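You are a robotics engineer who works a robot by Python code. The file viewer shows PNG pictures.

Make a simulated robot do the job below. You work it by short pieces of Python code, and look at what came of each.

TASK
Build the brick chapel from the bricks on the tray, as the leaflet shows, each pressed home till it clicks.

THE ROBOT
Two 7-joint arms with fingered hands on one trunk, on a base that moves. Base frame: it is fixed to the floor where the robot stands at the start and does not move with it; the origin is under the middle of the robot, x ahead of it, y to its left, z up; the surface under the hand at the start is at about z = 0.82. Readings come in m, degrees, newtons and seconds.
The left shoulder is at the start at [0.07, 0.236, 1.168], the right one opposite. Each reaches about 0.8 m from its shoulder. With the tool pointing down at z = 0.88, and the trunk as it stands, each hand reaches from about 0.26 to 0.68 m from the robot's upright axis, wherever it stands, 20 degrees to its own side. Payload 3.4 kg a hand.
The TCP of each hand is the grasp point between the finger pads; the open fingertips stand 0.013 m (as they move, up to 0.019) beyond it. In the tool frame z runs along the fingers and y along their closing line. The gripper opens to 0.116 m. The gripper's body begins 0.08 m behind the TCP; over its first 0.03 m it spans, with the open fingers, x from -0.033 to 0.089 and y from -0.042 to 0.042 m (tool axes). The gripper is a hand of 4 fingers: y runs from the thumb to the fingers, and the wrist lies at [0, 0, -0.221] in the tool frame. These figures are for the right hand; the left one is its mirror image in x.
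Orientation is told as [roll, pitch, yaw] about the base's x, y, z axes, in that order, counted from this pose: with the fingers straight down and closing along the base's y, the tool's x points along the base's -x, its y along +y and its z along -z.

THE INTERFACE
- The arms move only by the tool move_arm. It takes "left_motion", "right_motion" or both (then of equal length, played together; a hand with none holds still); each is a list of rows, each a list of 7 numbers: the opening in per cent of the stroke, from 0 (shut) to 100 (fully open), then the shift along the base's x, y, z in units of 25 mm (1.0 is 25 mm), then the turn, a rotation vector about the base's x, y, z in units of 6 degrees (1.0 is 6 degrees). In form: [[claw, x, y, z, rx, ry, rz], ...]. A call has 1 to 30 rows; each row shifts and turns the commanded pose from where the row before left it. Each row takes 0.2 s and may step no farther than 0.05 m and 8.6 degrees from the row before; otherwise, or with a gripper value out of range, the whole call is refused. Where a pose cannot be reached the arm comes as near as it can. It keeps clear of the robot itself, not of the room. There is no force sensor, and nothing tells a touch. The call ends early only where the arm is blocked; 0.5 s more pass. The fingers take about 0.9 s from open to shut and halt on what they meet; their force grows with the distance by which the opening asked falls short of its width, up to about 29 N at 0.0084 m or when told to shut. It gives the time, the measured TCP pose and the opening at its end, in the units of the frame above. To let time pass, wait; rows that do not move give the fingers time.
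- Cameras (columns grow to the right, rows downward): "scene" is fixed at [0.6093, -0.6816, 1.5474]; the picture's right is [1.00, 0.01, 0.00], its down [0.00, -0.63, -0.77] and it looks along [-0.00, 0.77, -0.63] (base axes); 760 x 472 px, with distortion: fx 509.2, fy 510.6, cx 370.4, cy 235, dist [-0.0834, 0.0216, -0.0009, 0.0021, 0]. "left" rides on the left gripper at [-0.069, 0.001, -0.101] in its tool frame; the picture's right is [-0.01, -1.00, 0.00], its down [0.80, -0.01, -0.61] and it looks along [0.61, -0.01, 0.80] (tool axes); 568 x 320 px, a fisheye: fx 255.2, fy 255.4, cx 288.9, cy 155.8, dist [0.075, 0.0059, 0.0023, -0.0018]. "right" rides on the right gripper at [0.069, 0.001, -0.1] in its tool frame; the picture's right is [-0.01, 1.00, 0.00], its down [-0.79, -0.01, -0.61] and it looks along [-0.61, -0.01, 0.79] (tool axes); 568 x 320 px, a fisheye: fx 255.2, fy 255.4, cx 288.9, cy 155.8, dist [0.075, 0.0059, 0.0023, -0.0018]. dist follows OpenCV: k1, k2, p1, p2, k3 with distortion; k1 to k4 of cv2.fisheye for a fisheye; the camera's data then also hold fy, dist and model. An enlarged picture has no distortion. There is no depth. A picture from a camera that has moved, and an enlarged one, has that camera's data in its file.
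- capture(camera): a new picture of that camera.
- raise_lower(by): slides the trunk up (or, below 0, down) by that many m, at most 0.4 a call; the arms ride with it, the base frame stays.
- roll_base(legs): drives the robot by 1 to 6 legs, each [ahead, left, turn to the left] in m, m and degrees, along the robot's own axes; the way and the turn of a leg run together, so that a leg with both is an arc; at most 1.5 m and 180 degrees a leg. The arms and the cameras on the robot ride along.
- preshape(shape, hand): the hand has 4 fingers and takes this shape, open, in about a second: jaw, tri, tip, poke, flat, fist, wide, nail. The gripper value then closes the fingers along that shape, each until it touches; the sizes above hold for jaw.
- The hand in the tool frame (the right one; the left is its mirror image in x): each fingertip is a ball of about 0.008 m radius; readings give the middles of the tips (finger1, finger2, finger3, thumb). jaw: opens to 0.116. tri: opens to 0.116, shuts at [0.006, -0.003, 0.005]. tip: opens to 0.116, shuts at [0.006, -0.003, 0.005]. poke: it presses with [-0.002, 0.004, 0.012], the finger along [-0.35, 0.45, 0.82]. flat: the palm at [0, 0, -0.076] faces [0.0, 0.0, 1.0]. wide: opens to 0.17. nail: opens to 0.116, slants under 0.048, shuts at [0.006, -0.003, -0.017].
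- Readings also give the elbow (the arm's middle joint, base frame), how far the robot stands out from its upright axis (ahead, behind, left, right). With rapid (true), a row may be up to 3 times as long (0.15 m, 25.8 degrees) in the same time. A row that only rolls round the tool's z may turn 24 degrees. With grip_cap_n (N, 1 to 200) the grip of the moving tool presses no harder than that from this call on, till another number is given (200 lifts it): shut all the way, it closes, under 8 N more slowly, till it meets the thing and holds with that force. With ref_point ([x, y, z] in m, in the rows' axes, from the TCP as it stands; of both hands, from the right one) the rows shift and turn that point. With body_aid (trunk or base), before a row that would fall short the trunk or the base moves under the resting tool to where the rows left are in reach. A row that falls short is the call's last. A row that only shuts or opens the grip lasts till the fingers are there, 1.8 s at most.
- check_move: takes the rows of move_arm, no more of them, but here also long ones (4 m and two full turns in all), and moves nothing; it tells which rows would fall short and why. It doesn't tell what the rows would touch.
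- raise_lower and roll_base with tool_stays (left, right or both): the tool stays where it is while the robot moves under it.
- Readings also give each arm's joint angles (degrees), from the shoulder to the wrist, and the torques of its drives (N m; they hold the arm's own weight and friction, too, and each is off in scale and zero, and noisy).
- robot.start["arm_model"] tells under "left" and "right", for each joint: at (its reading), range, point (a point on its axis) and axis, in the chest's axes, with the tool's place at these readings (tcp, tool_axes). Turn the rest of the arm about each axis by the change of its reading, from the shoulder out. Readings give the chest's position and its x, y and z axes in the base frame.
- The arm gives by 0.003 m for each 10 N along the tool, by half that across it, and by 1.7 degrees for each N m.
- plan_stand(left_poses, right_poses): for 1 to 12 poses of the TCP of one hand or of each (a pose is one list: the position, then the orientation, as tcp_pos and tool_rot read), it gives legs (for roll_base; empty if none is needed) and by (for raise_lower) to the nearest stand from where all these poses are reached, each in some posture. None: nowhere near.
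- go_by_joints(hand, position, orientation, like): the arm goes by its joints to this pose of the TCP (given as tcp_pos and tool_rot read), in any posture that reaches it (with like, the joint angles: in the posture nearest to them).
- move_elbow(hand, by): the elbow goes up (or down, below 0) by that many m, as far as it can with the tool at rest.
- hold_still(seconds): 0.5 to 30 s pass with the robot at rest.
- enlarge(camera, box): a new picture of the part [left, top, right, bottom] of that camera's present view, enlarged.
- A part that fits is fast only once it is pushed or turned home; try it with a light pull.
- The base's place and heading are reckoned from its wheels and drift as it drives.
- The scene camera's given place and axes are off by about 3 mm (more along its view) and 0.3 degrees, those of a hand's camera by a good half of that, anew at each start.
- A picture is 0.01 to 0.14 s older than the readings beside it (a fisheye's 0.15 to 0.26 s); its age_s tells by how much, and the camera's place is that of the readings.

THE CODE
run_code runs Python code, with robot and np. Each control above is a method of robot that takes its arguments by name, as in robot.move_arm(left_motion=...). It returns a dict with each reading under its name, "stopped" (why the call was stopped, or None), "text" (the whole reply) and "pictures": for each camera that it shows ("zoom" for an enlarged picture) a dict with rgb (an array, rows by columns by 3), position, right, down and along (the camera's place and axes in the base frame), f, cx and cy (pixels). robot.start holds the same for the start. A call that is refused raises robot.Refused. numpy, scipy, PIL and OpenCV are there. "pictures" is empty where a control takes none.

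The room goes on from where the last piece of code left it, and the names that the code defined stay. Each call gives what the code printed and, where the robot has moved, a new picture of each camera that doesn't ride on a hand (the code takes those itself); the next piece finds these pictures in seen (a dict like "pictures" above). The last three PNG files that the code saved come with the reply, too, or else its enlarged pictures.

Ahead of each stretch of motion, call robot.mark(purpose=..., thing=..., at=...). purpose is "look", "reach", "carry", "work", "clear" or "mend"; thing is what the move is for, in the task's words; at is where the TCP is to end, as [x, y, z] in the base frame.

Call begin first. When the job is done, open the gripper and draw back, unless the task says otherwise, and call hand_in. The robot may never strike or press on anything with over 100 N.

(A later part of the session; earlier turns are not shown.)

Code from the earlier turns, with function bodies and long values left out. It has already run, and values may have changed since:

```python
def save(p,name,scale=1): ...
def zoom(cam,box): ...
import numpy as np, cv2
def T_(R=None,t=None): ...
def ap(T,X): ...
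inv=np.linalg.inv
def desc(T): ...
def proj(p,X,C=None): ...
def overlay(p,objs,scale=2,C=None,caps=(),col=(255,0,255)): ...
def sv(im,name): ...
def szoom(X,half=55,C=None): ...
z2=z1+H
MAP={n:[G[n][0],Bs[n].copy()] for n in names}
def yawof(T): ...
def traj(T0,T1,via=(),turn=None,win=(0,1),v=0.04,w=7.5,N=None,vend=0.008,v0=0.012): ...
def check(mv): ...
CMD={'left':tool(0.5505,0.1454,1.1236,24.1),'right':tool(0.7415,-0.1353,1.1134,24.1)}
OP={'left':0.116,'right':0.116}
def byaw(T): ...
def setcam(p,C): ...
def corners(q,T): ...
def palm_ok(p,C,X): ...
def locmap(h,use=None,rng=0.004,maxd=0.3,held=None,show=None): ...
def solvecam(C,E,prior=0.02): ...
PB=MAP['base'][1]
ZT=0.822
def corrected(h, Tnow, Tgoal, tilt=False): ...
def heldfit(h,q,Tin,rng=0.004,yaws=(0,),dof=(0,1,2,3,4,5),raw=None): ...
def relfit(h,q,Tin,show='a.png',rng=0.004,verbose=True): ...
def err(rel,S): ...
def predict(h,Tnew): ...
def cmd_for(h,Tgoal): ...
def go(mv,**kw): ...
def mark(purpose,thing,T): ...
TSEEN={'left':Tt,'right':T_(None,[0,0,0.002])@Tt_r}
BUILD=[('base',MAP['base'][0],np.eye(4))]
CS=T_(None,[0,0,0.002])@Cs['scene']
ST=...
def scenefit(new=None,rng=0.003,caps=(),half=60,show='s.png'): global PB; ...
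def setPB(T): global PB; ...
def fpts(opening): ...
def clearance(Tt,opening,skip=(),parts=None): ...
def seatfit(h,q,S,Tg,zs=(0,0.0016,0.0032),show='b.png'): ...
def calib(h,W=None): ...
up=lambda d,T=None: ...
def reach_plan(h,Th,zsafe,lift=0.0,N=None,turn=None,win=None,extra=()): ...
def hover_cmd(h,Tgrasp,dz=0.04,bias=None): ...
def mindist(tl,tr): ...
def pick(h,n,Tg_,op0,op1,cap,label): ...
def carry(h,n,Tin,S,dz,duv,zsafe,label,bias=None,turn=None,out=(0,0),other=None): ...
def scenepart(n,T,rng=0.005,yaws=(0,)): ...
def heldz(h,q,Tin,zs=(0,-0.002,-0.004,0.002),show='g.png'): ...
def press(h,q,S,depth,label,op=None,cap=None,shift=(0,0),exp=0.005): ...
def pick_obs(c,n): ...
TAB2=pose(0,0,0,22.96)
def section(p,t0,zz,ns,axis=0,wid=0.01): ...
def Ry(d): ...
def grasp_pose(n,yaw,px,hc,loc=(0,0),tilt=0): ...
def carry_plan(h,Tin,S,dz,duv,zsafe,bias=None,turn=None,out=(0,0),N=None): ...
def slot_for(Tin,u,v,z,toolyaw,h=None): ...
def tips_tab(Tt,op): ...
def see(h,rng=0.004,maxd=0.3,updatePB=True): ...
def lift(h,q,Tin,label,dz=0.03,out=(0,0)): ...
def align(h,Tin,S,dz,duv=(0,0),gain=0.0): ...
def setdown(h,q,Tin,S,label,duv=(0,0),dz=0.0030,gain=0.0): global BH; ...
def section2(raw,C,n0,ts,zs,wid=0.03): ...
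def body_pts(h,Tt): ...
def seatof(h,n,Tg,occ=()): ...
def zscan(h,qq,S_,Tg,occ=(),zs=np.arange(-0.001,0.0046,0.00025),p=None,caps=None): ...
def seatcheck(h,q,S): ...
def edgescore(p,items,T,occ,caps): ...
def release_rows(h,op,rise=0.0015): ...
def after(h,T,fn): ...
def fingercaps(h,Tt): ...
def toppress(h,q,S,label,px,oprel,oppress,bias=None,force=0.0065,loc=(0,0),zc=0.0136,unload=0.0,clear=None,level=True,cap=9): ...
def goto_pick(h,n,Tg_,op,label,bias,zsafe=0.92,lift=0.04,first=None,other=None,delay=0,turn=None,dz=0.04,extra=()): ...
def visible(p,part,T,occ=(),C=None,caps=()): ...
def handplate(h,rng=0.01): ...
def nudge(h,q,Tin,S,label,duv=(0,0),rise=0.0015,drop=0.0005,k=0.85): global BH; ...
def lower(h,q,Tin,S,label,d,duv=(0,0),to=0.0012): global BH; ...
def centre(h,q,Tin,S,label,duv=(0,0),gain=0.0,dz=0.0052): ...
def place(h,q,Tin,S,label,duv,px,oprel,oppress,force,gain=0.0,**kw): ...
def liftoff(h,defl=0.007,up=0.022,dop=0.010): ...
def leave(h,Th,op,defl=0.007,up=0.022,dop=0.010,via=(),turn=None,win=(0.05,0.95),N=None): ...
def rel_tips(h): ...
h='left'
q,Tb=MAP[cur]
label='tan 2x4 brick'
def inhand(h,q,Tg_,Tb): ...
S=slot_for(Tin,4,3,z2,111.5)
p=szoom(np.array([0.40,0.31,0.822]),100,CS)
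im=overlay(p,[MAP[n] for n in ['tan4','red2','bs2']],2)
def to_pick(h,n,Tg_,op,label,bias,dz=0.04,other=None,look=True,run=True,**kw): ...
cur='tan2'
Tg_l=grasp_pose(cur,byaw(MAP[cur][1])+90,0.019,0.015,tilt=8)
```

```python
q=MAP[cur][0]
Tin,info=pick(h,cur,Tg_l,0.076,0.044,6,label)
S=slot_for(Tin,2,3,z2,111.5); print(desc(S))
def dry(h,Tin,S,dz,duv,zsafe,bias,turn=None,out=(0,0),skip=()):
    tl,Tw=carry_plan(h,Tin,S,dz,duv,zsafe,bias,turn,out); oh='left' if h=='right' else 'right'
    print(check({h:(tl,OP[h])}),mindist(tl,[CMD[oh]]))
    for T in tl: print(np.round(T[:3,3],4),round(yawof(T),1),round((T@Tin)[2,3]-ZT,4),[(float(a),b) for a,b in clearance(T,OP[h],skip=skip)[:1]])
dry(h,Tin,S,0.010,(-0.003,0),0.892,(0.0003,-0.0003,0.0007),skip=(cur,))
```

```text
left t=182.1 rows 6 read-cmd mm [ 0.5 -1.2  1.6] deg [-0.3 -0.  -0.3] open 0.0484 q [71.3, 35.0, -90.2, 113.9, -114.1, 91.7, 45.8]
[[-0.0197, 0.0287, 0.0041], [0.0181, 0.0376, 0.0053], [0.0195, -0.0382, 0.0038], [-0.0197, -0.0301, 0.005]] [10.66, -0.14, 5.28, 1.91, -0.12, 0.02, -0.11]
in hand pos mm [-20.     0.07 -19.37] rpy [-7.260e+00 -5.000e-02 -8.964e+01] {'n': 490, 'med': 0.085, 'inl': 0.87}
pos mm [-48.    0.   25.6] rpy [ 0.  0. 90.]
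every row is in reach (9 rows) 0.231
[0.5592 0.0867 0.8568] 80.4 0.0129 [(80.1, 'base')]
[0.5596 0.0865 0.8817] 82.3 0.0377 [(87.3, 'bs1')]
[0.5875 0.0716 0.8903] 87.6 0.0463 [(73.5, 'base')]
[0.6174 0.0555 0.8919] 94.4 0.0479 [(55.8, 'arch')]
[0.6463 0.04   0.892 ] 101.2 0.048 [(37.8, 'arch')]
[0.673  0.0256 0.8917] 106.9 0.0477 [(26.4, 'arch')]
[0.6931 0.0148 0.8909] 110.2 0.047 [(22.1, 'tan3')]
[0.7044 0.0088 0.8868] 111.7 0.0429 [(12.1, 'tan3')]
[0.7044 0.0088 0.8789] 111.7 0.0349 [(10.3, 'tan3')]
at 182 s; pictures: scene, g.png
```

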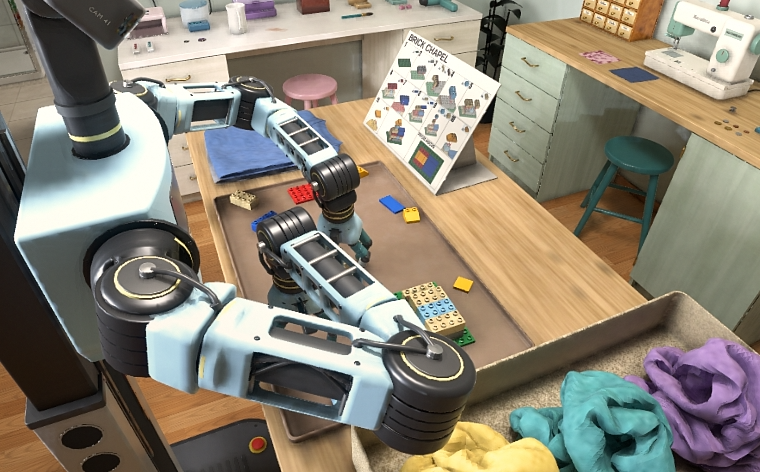

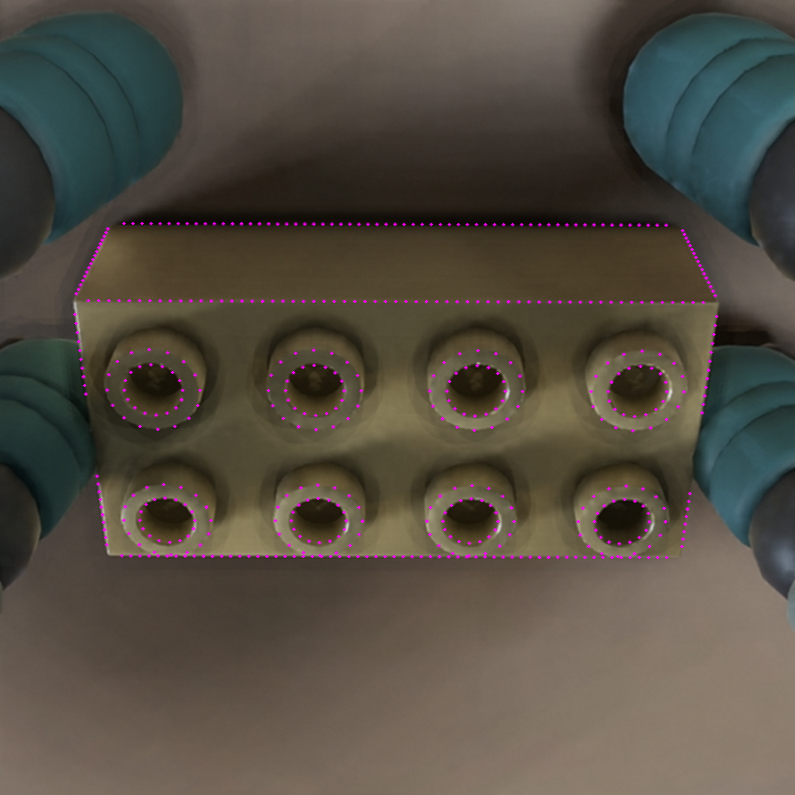

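```python
Tg,Tin,rel=carry(h,cur,Tin,S,0.009,(-0.003,0),0.893,label,bias=(0.0003,-0.0003,0.0007))
```

```text
left t=185.1 rows 9 read-cmd mm [-1.2 -1.5  1.8] deg [-0.1  0.1  0. ] open 0.0477 q [76.7, -1.3, -84.4, 62.8, -108.4, 96.1, 61.1]
build {'n': 1792, 'med': 0.061, 'inl': 0.87} tcp-cmd mm [ 0.64 -1.94 -0.28] rot [-0.09 -0.07  0.2 ]
held {'n': 498, 'med': 0.078, 'inl': 0.94} in hand pos mm [-20.03   0.45 -19.12] rpy [ -7.86   0.23 -89.74]
off slot (u,v,z) mm [-1.24 -0.62  8.3 ] rot deg [-0.15  0.04  0.13]
[14.0, -1.01, 4.88, 1.29, -0.13, 0.09, -0.05] [[-0.0188, 0.0304, 0.0042], [0.0181, 0.0376, 0.0053], [0.0189, -0.0353, 0.0049], [-0.0197, -0.0301, 0.005]]
at 185 s; pictures: scene, a.png
```

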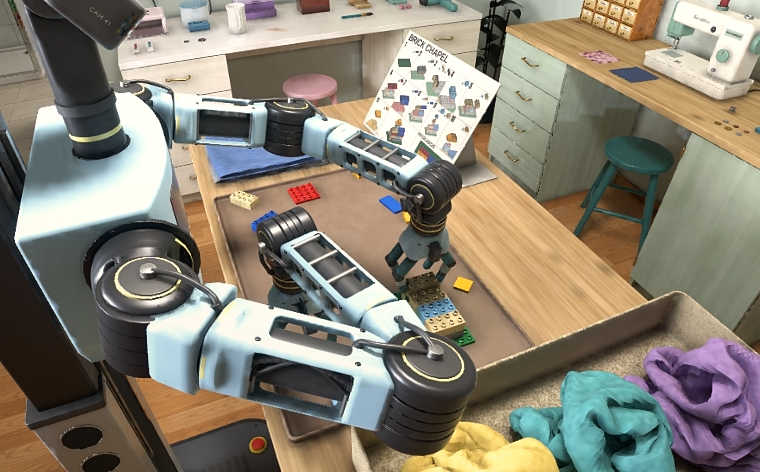

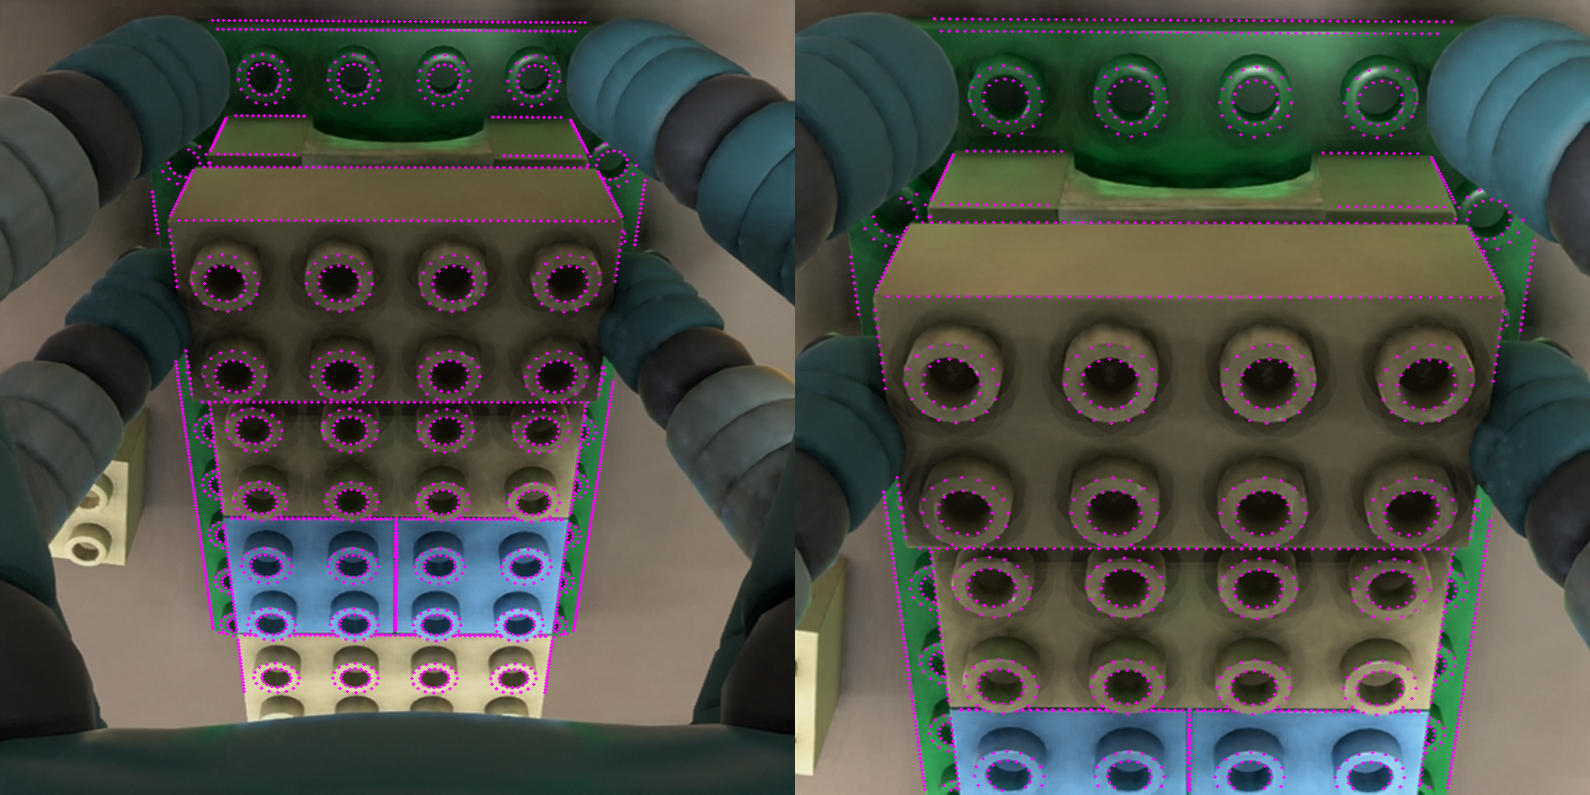

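```python
def place(h,q,Tin,S,label,duv,px,oprel,oppress,force,gain=0.0,**kw):
    Tg,Tin,rel,d,r_=centre(h,q,Tin,S,label,duv,gain)
    Tg,Tin,rel,d,r_=lower(h,q,Tin,S,label,d,duv)
    e=np.hypot(d[0],d[1])
    if e>0.7 or abs(r_[2])>1.2 or (d[2]>3.85 and e>0.45) or d[2]>4.3:
        print('NOT IN THE STUDS'); return Tg,Tin,None
    Tg,T,zz,_=toppress(h,q,S,label,px,oprel,oppress,force=force,unload=0.0015,**kw)
    return Tg,T,zz
Tg,T,zz=place(h,q,Tin,S,label,(-0.0003,0),0.019,0.076,0.016,0.0065,gain=0.0)
```

```text
left t=186.0 rows 2 read-cmd mm [ 0.4 -0.1  1. ] deg [-0.1  0.1  0.2] open 0.0477 q [76.5, -1.6, -84.6, 62.1, -108.5, 95.6, 60.8]
build {'n': 1860, 'med': 0.07, 'inl': 0.9} tcp-cmd mm [ 0.67 -0.81  0.1 ] rot [-0.17 -0.12  0.37]
held {'n': 496, 'med': 0.054, 'inl': 0.94} in hand pos mm [-20.04   0.49 -19.09] rpy [ -8.1    0.27 -89.75]
off slot (u,v,z) mm [-1.3   0.46  5.64] rot deg [-0.18 -0.3   0.17]
left t=186.7 rows 1 read-cmd mm [ 0.6 -1.5  2.4] deg [ 0.   0.2 -0.2] open 0.0477 q [76.5, -1.8, -84.6, 62.2, -108.5, 95.7, 60.5]
build {'n': 1782, 'med': 0.075, 'inl': 0.88} tcp-cmd mm [ 0.23 -1.31 -0.35] rot [-0.2  -0.02  0.03]
held {'n': 497, 'med': 0.06, 'inl': 0.95} in hand pos mm [-20.02   0.48 -19.1 ] rpy [ -8.02   0.26 -89.74]
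off slot (u,v,z) mm [-0.2  -0.66  5.17] rot deg [-0.28 -0.22 -0.33]
left t=187.2 rows 1 read-cmd mm [-0.5 -0.1  2.6] deg [-0.1  0.3  0. ] open 0.0477 q [76.6, -1.8, -84.6, 61.8, -108.4, 95.8, 60.6]
build {'n': 1922, 'med': 0.076, 'inl': 0.89} tcp-cmd mm [ 0.31 -0.9   0.07] rot [-0.18 -0.06 -0.28]
held {'n': 496, 'med': 0.057, 'inl': 0.94} in hand pos mm [-20.     0.49 -19.09] rpy [ -8.01   0.29 -89.77]
off slot (u,v,z) mm [-0.64  0.    5.61] rot deg [-0.27 -0.19 -0.34]
left t=187.8 rows 2 read-cmd mm [-1.2  0.4  3.8] deg [-0.   0.1  0. ] open 0.0477 q [76.3, -1.7, -84.7, 62.0, -108.6, 95.4, 60.9]
build {'n': 1727, 'med': 0.071, 'inl': 0.88} tcp-cmd mm [ 0.22 -0.68  3.42] rot [-0.17 -0.04  0.19]
held {'n': 497, 'med': 0.073, 'inl': 0.94} in hand pos mm [-19.73   0.42 -18.91] rpy [ -6.69   0.1  -89.77]
off slot (u,v,z) mm [-0.91  0.21  4.53] rot deg [-0.09  1.14  0.1 ]
[10.07, -1.1, 3.26, 1.7, 0.2, -0.05, -0.07]
NOT IN THE STUDS
at 188 s; pictures: scene, a.png
```

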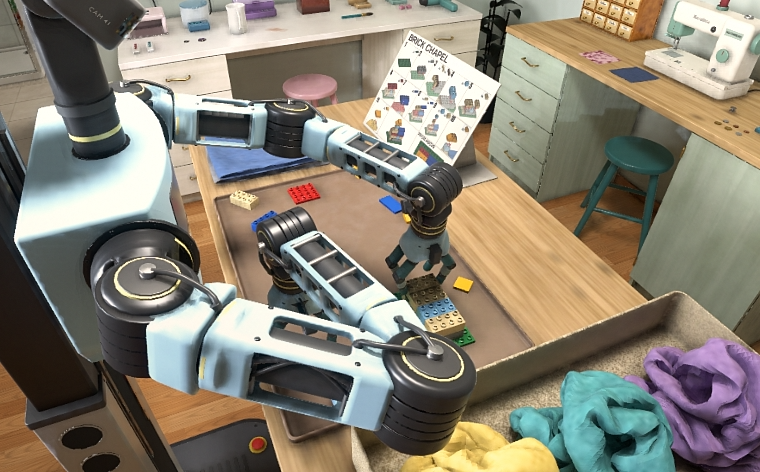

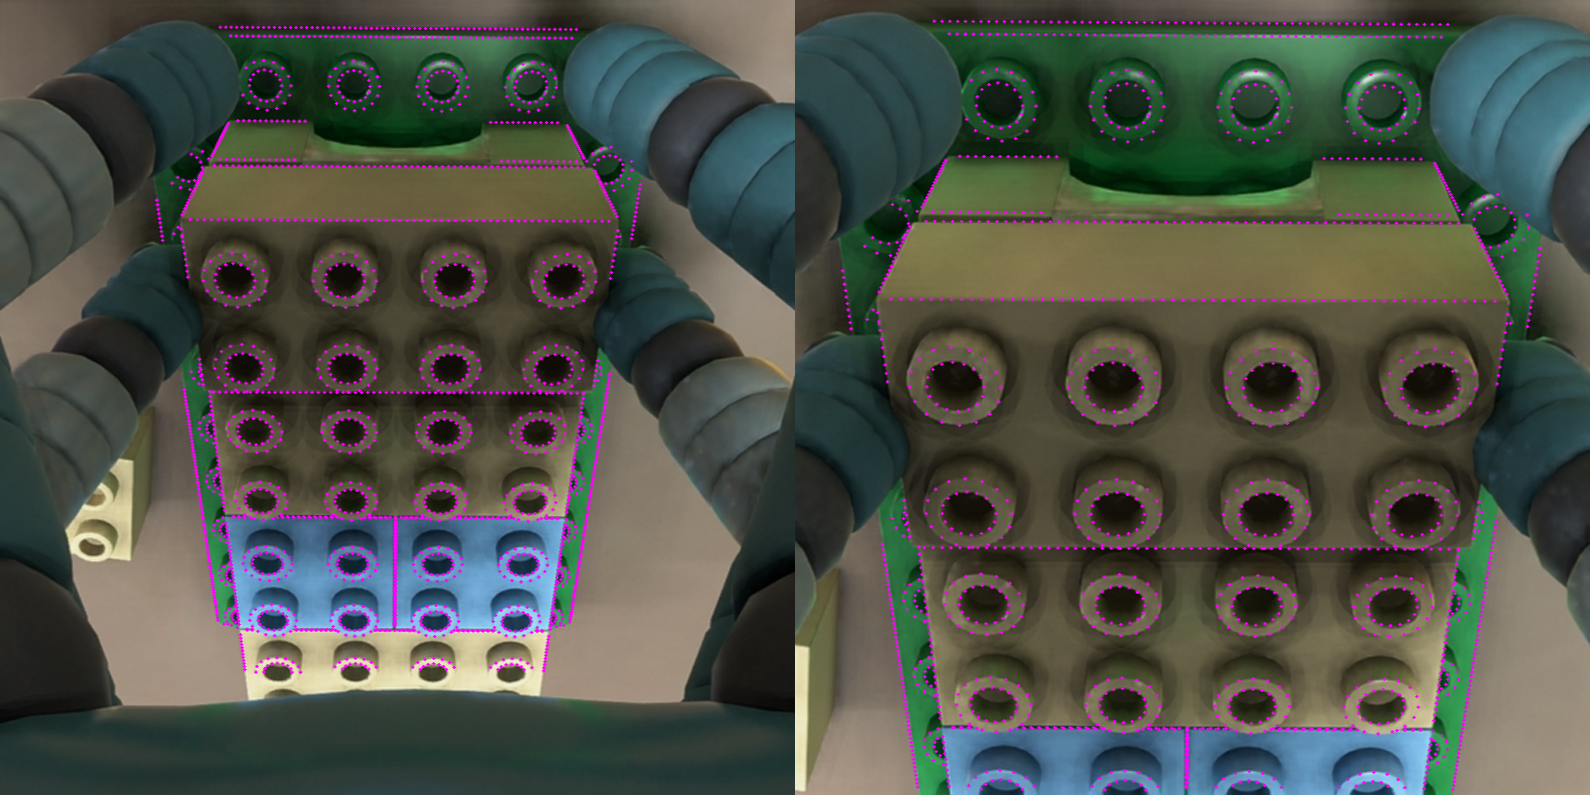

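```python
def reseat(h,q,Tin,S,label,sh,up=0.0032):
    global BH
    s=PB[:3,:3]@np.array([sh[0],sh[1],0]); A=CMD[h]
    tl=[T_(None,0.3*s+[0,0,up])@A,T_(None,s+[0,0,up+0.0003])@A,T_(None,s+[0,0,up*0.5])@A,T_(None,s)@A]
    mark('carry',label,tl[-1]); go({h:(tl,OP[h])})
    TSEEN[h]=T_(None,s-[0,0,0.0005])@TSEEN[h]
    Tg,Tin,rel,_=relfit(h,q,Tin,rng=0.002,dzs=(0,0.0015,-0.0015)); d,r_=err(rel,S); print(ST[h+'_joint torques'])
    BH[:2]=(TSEEN[h][:3,3]-CMD[h][:3,3])[:2]
    return Tg,Tin,rel,d,r_
Tin=T
Tg,Tin,rel,d,r_=reseat(h,q,Tin,S,label,(0.0010,-0.0001))
```

```text
left t=188.7 rows 4 read-cmd mm [-1.9 -0.2  4.5] deg [-0.1 -0.  -0. ] open 0.0477 q [76.3, -1.8, -84.8, 62.0, -108.7, 95.4, 61.0]
build {'n': 1905, 'med': 0.074, 'inl': 0.91} tcp-cmd mm [ 0.53 -0.62  2.98] rot [-0.24 -0.08  0.15]
held {'n': 496, 'med': 0.074, 'inl': 0.9} in hand pos mm [-19.82   0.51 -19.21] rpy [ -7.17   0.29 -89.94]
off slot (u,v,z) mm [0.23 0.32 3.8 ] rot deg [-0.29  0.57 -0.07]
[11.39, -1.63, 3.6, 1.31, 0.04, 0.01, -0.1]
at 189 s; pictures: scene, a.png
```

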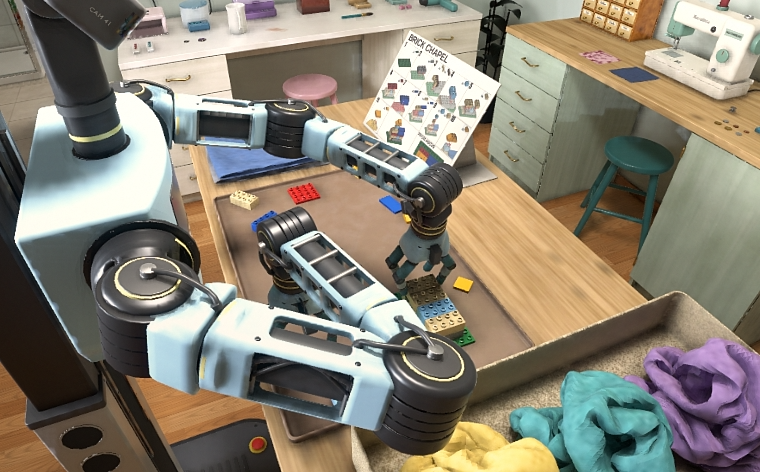

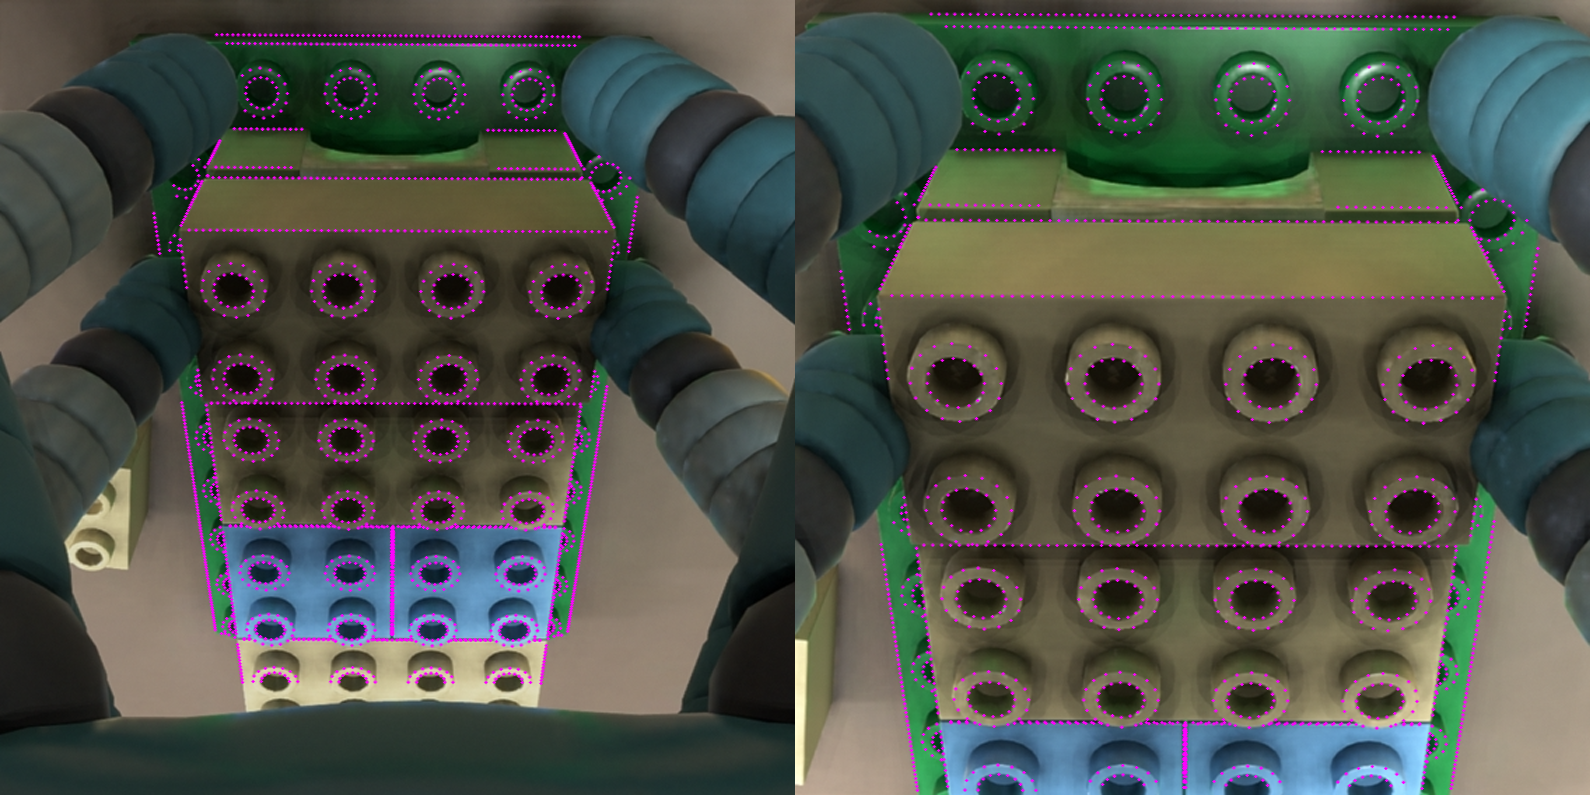

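```python
Tg,T,zz,_=toppress(h,q,S,label,0.019,0.076,0.016,force=0.0068,unload=0.002)
```

```text
left t=195.1 rows 12 read-cmd mm [ 0.  -0.2  9.7] deg [-0.5 -0.4  0.2] open 0.0149 q [74.7, 5.2, -81.0, 69.8, -106.8, 91.0, 61.0]
build {'n': 1522, 'med': 0.068, 'inl': 0.89} tcp-cmd mm [ 0.15 -1.09  8.59] rot [-0.56 -0.71  0.44]
height scan: best 2.75 mm score at 0/1/2/3/4: [2.09 2.21 2.28 2.94 1.66] n 221
in hand pos mm [-18.27  -0.14 -31.79] rpy [  0.78   0.45 -90.11]
[6.0, -1.54, 0.2, 0.57, 0.11, -0.01, -0.14] [[-0.0186, 0.0148, 0.0052], [0.0189, 0.012, 0.0021], [0.019, -0.0116, 0.0027], [-0.019, -0.0158, 0.0054]]
at 195 s; pictures: scene, b.png
```

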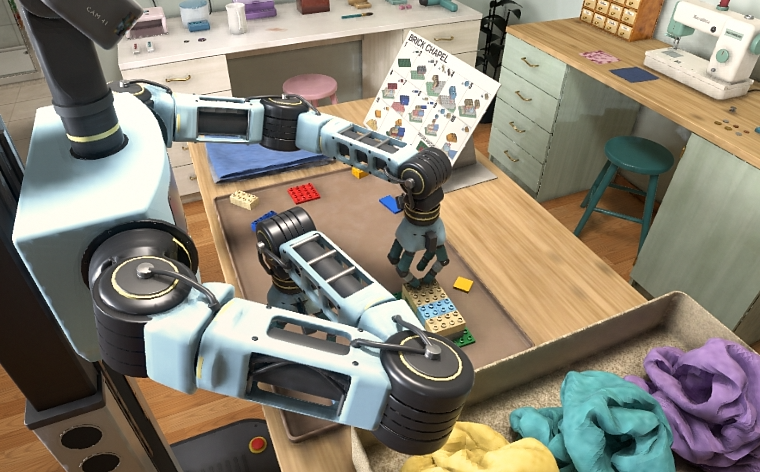

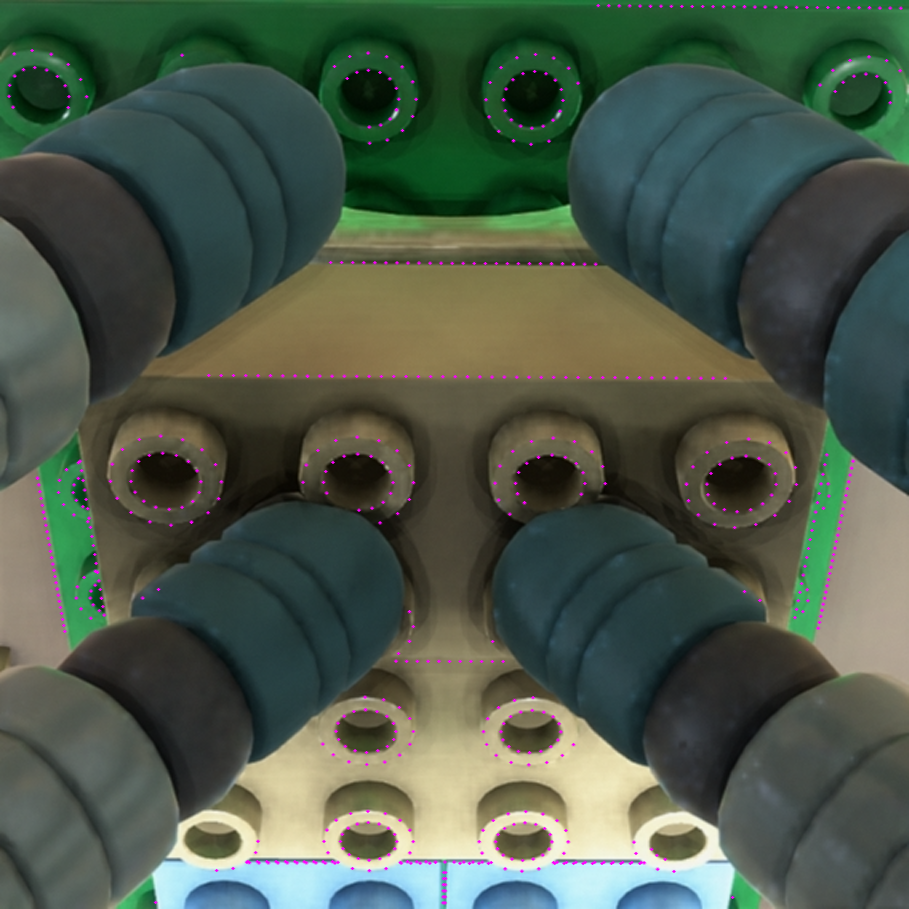

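```python
Tg,T,zz,_=press(h,q,S,0.003,label,exp=0.001)
```

```text
left t=195.9 rows 1 read-cmd mm [-0.2 -0.4 12.4] deg [-0.7 -0.4  0.1] open 0.0146 q [74.7, 5.1, -80.9, 69.5, -106.6, 90.9, 60.6]
build {'n': 1645, 'med': 0.074, 'inl': 0.89} tcp-cmd mm [-0.32 -0.95 10.32] rot [-0.69 -0.55  0.34]
height scan: best -0.25 mm score at 0/1/2/3/4: [3.45 1.96 1.84 1.77 1.61] n 220
in hand pos mm [-18.52  -0.66 -33.55] rpy [  0.85   0.26 -90.01]
[3.47, -0.66, -1.41, 0.16, 0.02, -0.26, -0.13] [[-0.0192, 0.016, 0.0054], [0.0193, 0.0127, 0.0041], [0.0188, -0.0134, 0.0042], [-0.019, -0.0158, 0.0054]]
at 196 s; pictures: scene, b.png
```

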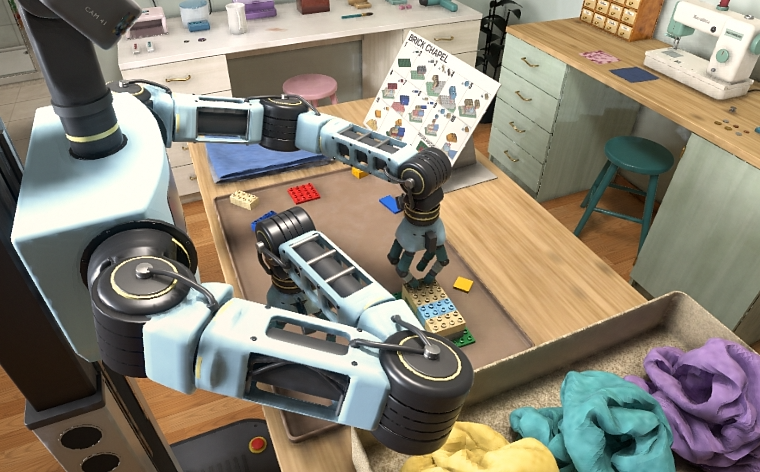

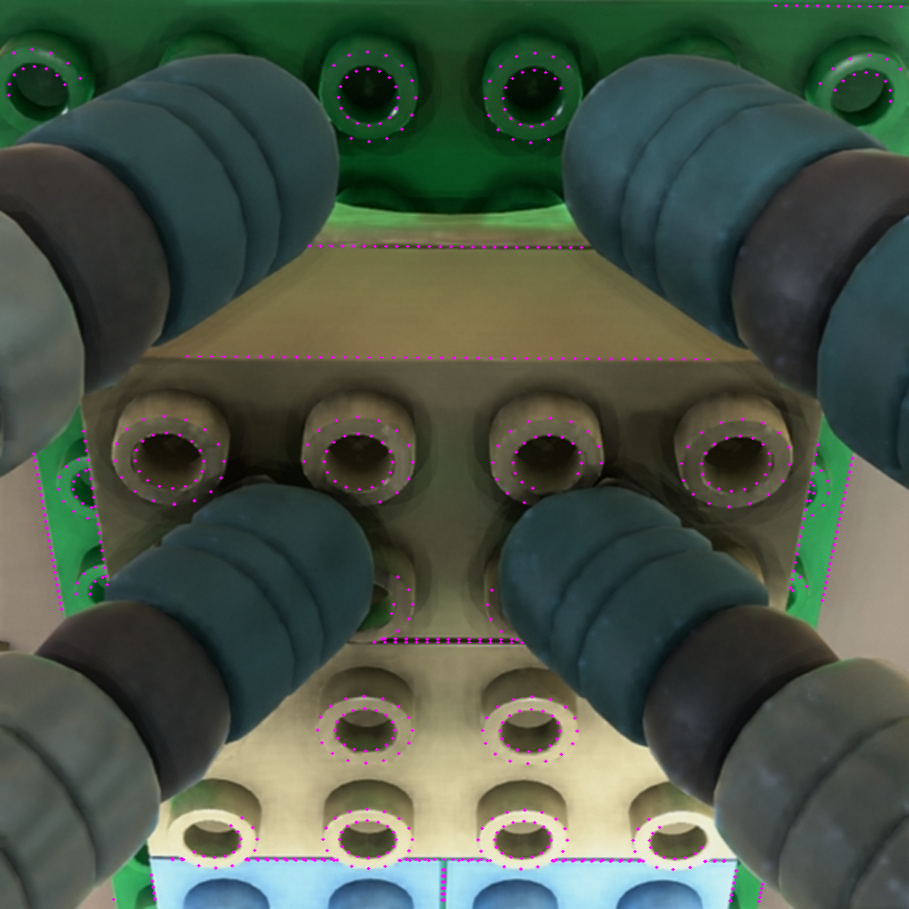

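```python
BUILD.append((cur,q,S)); setPB(PB)
X=ap(TSEEN['left'],[0,0,0.0]); p=szoom(X,30,CS); save(p,'s.png',1.5)
h='right'; cur='red1'; q=MAP[cur][0]; label='red 4x4 plate'
Tt,pics,items,C2,raw=see(h,updatePB=False); save(raw,'r.png',1.5)
print(ST['right_fingertips'])
```

```text
seen ['red1'] med px 0.37 tcp-cmd mm [-2.67 -2.15  1.33] rot [ 0.13  0.16 -0.38] 
[[0.0191, 0.045, 0.0049], [-0.0184, 0.0463, 0.0048], [-0.0188, -0.0459, 0.0046], [0.0189, -0.0472, 0.0055]]
at 196 s; pictures: s.png, r.png
```

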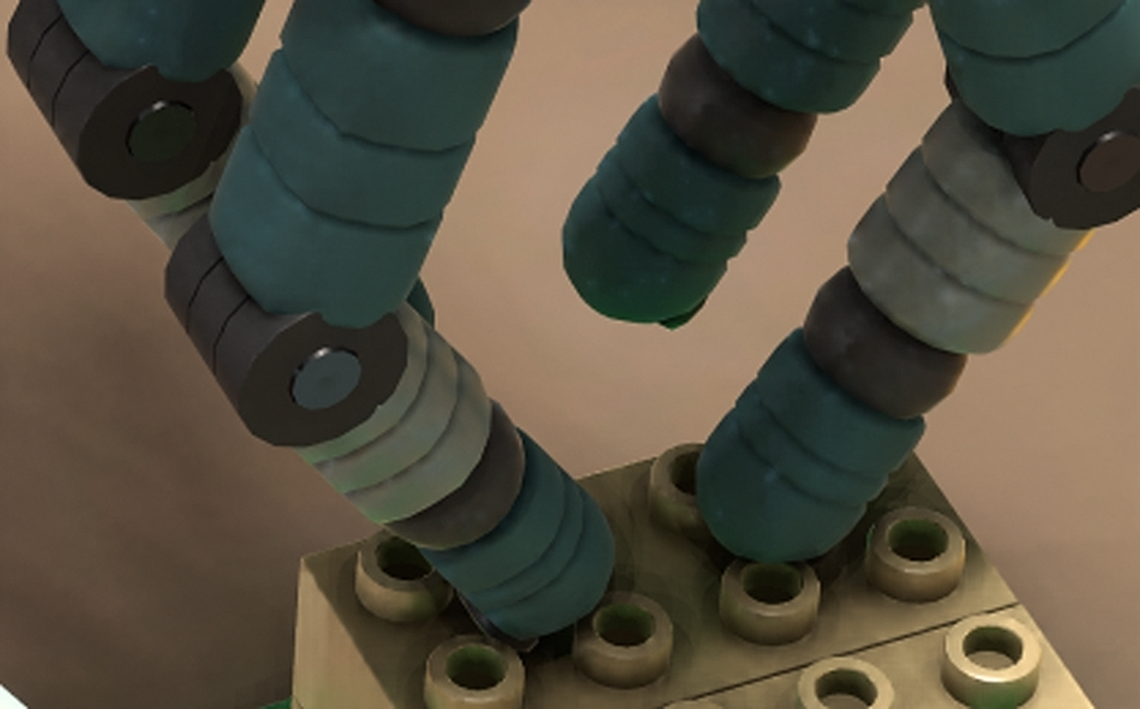

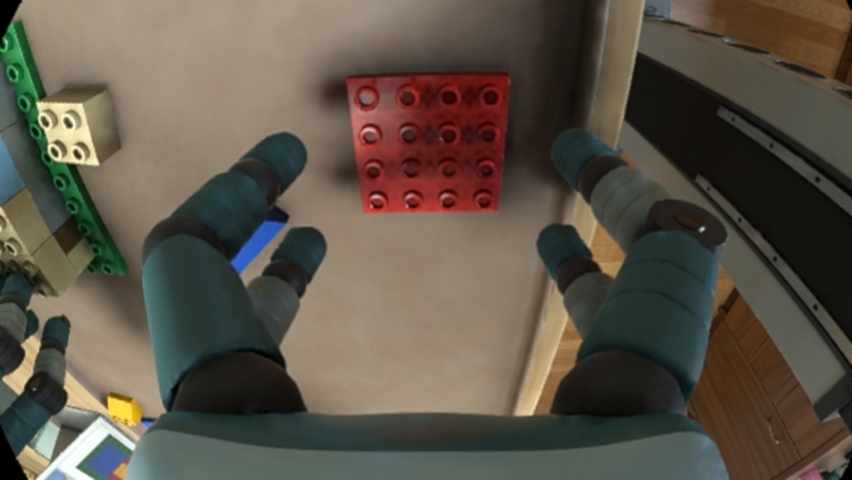

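```python
Tg_r=grasp_pose('red1',byaw(MAP['red1'][1])+90,0,0.0088)
Tg_l=grasp_pose('red2',byaw(MAP['red2'][1])+90,0,0.0088); print(yawof(Tg_l),clearance(Tg_l,0.078))
Th=hover_cmd('left',Tg_l,0.04,(0.0005,-0.001,0.0005))
tl,opl=leave('left',Th,0.078,defl=0.0103)
Tc=corrected('right',TSEEN['right'],Tg_r)
tr=traj(CMD['right'],Tc,via=[Tc[:3,3]+[0,0,0.026]],vend=0.004,v=0.012)
d=len(tl)-len(tr)
mv={'left':(tl+[tl[-1]]*2,opl+[opl[-1]]*2),'right':([CMD['right']]*d+tr+[Tc,Tc],[0.078]*(d+len(tr)+1)+[0.044])}
c=check(mv); print(c,len(tr),[float(clearance(T,o)[0][0]) for T,o in zip(tl,opl)]); assert c.startswith('every')
mark('reach',label,Tc); go(mv,grip_cap_n=5)
Tin,info=inhand(h,q,Tg_r,MAP[cur][1])
```

```text
116.2723141088936 [(np.float64(7.1), 'red2'), (np.float64(46.0), 'bs2'), (np.float64(48.7), 'tan4')]
every row is in reach (19 rows) 4 [-4.2, -1.2, 7.6, 20.8, 25.4, 42.8, 74.7, 105.2, 95.6, 99.6, 99.6, 76.0, 54.4, 35.6, 33.7, 33.0, 32.8]
left t=201.3 rows 19 read-cmd mm [-1.1 -2.3  2.5] deg [-0.3 -0.1 -0.3] open 0.0795 q [61.6, 82.9, -72.3, 112.0, -97.0, 81.3, 31.0]
right t=201.3 rows 19 read-cmd mm [-1.8  2.4  4.3] deg [-0.  -0.  -0.1] open 0.0575 q [74.2, 38.2, -102.8, 138.1, -115.4, 84.6, 103.3]
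[[0.0186, 0.038, 0.0044], [-0.0184, 0.0387, 0.0034], [-0.0184, -0.0372, 0.004], [0.0195, -0.0359, 0.0042]] [8.81, 0.64, 3.57, 0.29, -0.22, 0.15, 0.02]
in hand pos mm [ -1.59  -0.02 -15.14] rpy [ -0.25  -0.27 -89.64] {'n': 740, 'med': 0.062, 'inl': 0.93}
at 201 s; pictures: scene, g.png
```

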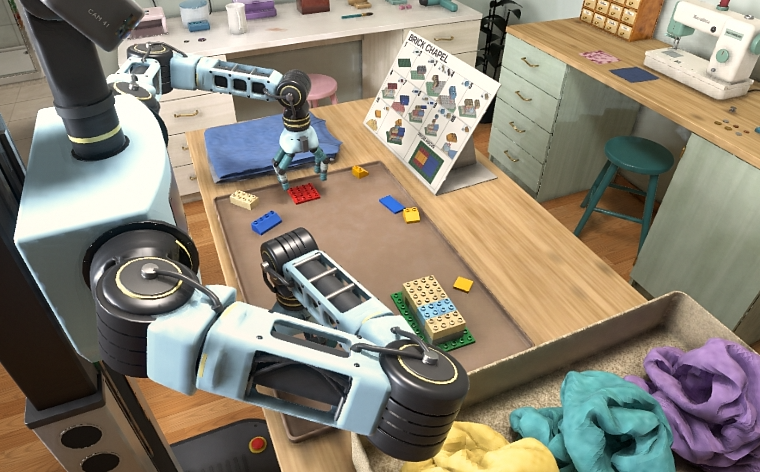

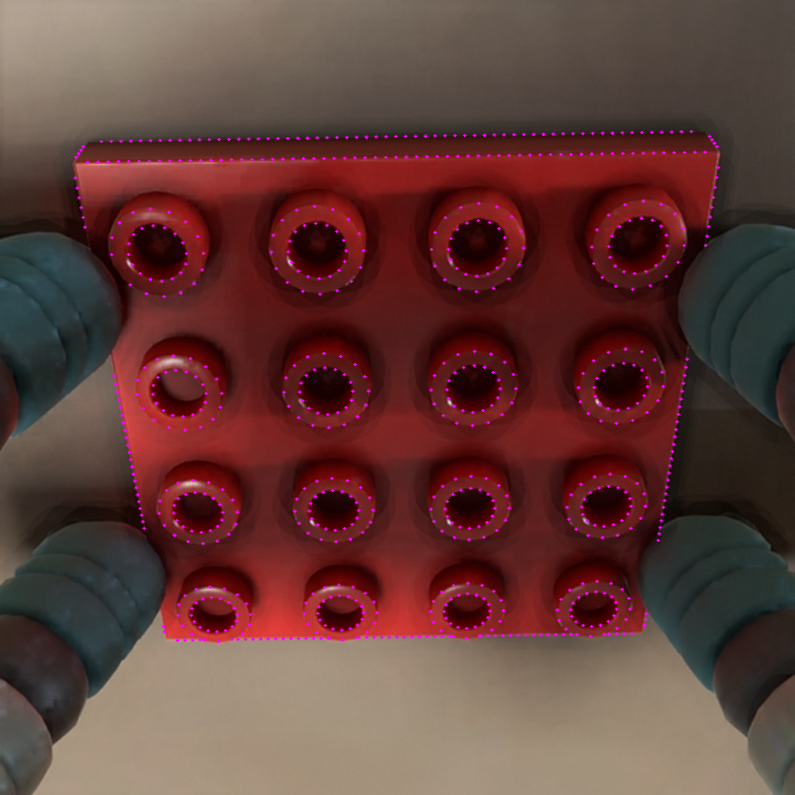

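```python
Tin0=Tin
Tl=T_(None,[0.002,0.001,0.014])@CMD[h]
mark('carry',label,Tl); go({h:(traj(CMD[h],Tl,N=3,v=0.006,v0=0.004,vend=0.006),OP[h])})
Tin,info=heldz(h,q,Tin0,zs=(0,-0.002,-0.004,-0.0125,-0.010)); print(ST[h+'_fingertips'])
```

```text
right t=203.2 rows 3 read-cmd mm [-2.5  0.   0.3] deg [-0.1  0.1 -0.2] open 0.0427 q [75.1, 38.7, -101.3, 139.1, -113.3, 85.6, 103.3]
in hand pos mm [ -0.89  -1.55 -25.84] rpy [ -0.43  -0.36 -88.97] {'n': 652, 'med': 0.066, 'inl': 0.93}
[[0.0193, 0.0288, 0.0053], [-0.0195, 0.0294, 0.0054], [-0.0192, -0.0297, 0.0044], [0.0192, -0.0301, 0.005]]
at 203 s; pictures: scene, g.png
```

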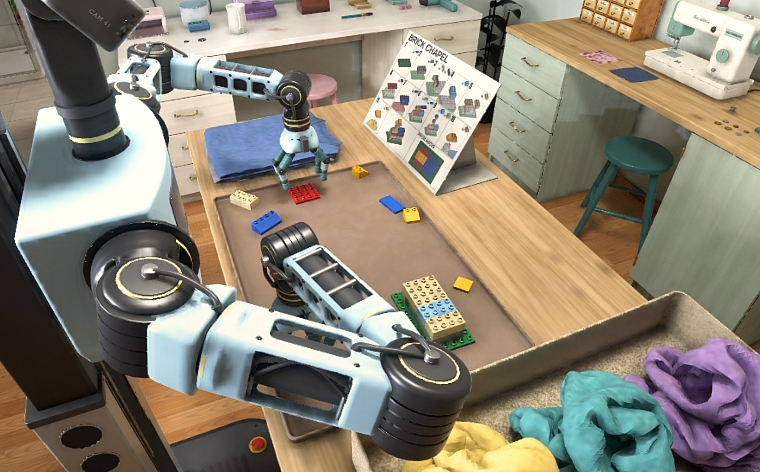

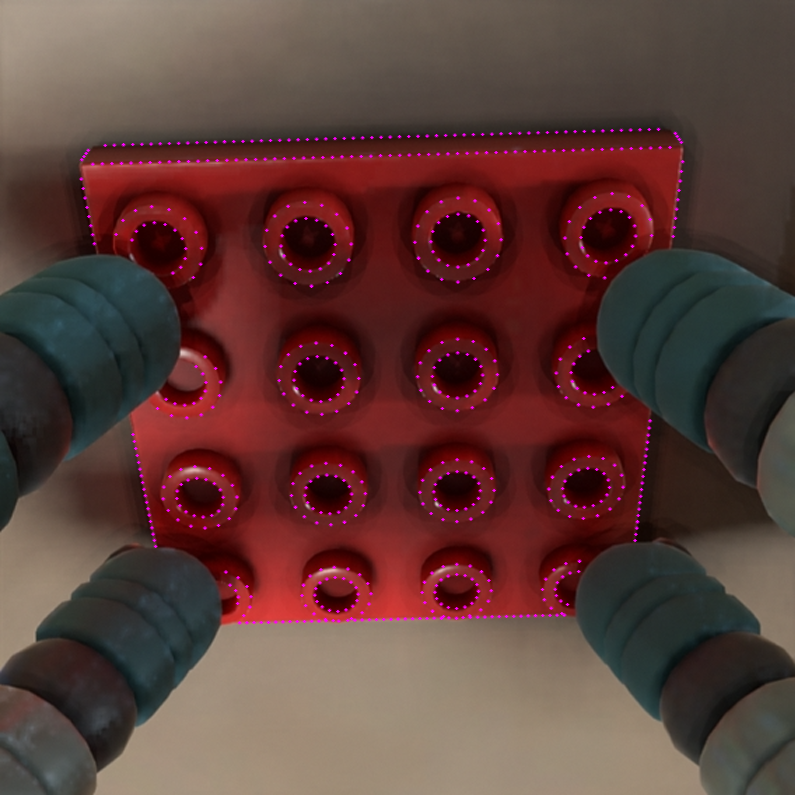

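```python
Tt,pics,items,C2,raw=see('left',updatePB=False)
X=ap(TSEEN['left'],[0,0,0.0]); p=szoom(X,32,CS); setcam(p,CS)
im=np.asarray(p['rgb']).astype(np.uint8).copy(); im=cv2.resize(im,None,fx=2,fy=2,interpolation=cv2.INTER_CUBIC)
ft=np.array(ST['left_fingertips']); print(ft)
for t in ft:
    c=ap(TSEEN['left'],t); u=proj(p,c[None])[0]*2; r=p['f']*0.008/np.linalg.norm(c-CS[:3,3])*2
    cv2.circle(im,(int(u[0]),int(u[1])),int(r),(255,0,255),1)
sv(im,'s.png')
z=zoom('left',[330,70,430,140]); save(z,'a.png',1.5)
z=zoom('left',[330,130,430,200]); save(z,'b.png',1.5)
print(robot.start['text'][:3000])
```

```text
seen ['red2', 'tan4'] med px 0.35 tcp-cmd mm [0.91 0.34 0.66] rot [-0.15 -0.15 -0.21] 
[[-0.0192  0.0457  0.0053]
 [ 0.0187  0.0469  0.0045]
 [ 0.0188 -0.047   0.005 ]
 [-0.0194 -0.0461  0.0052]]
time: 0.0
left_tcp_pos: [0.4143, 0.1588, 1.1235]
left_tool_rot: [-0.1, 0.0, 0.1]
left_opening: 0.1159
left_shape: jaw
left_fingertips: [[-0.0187, 0.0661, 0.0047], [0.0192, 0.0661, 0.0053], [0.0191, -0.0664, 0.0052], [-0.0187, -0.0658, 0.0042]]
left_joint angles: [98.3, 42.6, -67.1, 106.4, -75.0, 115.2, -21.6]
left_joint torques: [10.98, -0.17, 5.18, -0.57, -0.06, -0.1, -0.08]
left_elbow: [0.2855, 0.4001, 1.2116]
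right_tcp_pos: [0.4746, -0.1738, 1.1134]
right_tool_rot: [0.0, 0.1, 0.0]
right_opening: 0.116
right_shape: jaw
right_fingertips: [[0.0186, 0.0658, 0.0047], [-0.0187, 0.0658, 0.0054], [-0.0185, -0.0661, 0.0053], [0.0194, -0.0656, 0.0047]]
right_joint angles: [96.1, 38.8, -68.1, 93.1, -83.3, 115.2, 146.8]
right_joint torques: [13.93, -0.03, 6.75, -0.78, -0.08, 0.11, -0.05]
right_elbow: [0.2994, -0.384, 1.2031]
trunk travel left (down, up): [-0.675, 0.265]
robot x, y, heading: [-0.0035, -0.0009, -0.1]
stands out: [0.524, 0.263, 0.474, 0.461]
chest position: [0.005, -0.0014, 1.168]
chest axes: [[1.0, 0.0, -0.003], [0.0, 1.0, 0.0], [0.003, 0.0, 1.0]]
at 203 s; pictures: s.png, a.png, b.png
```

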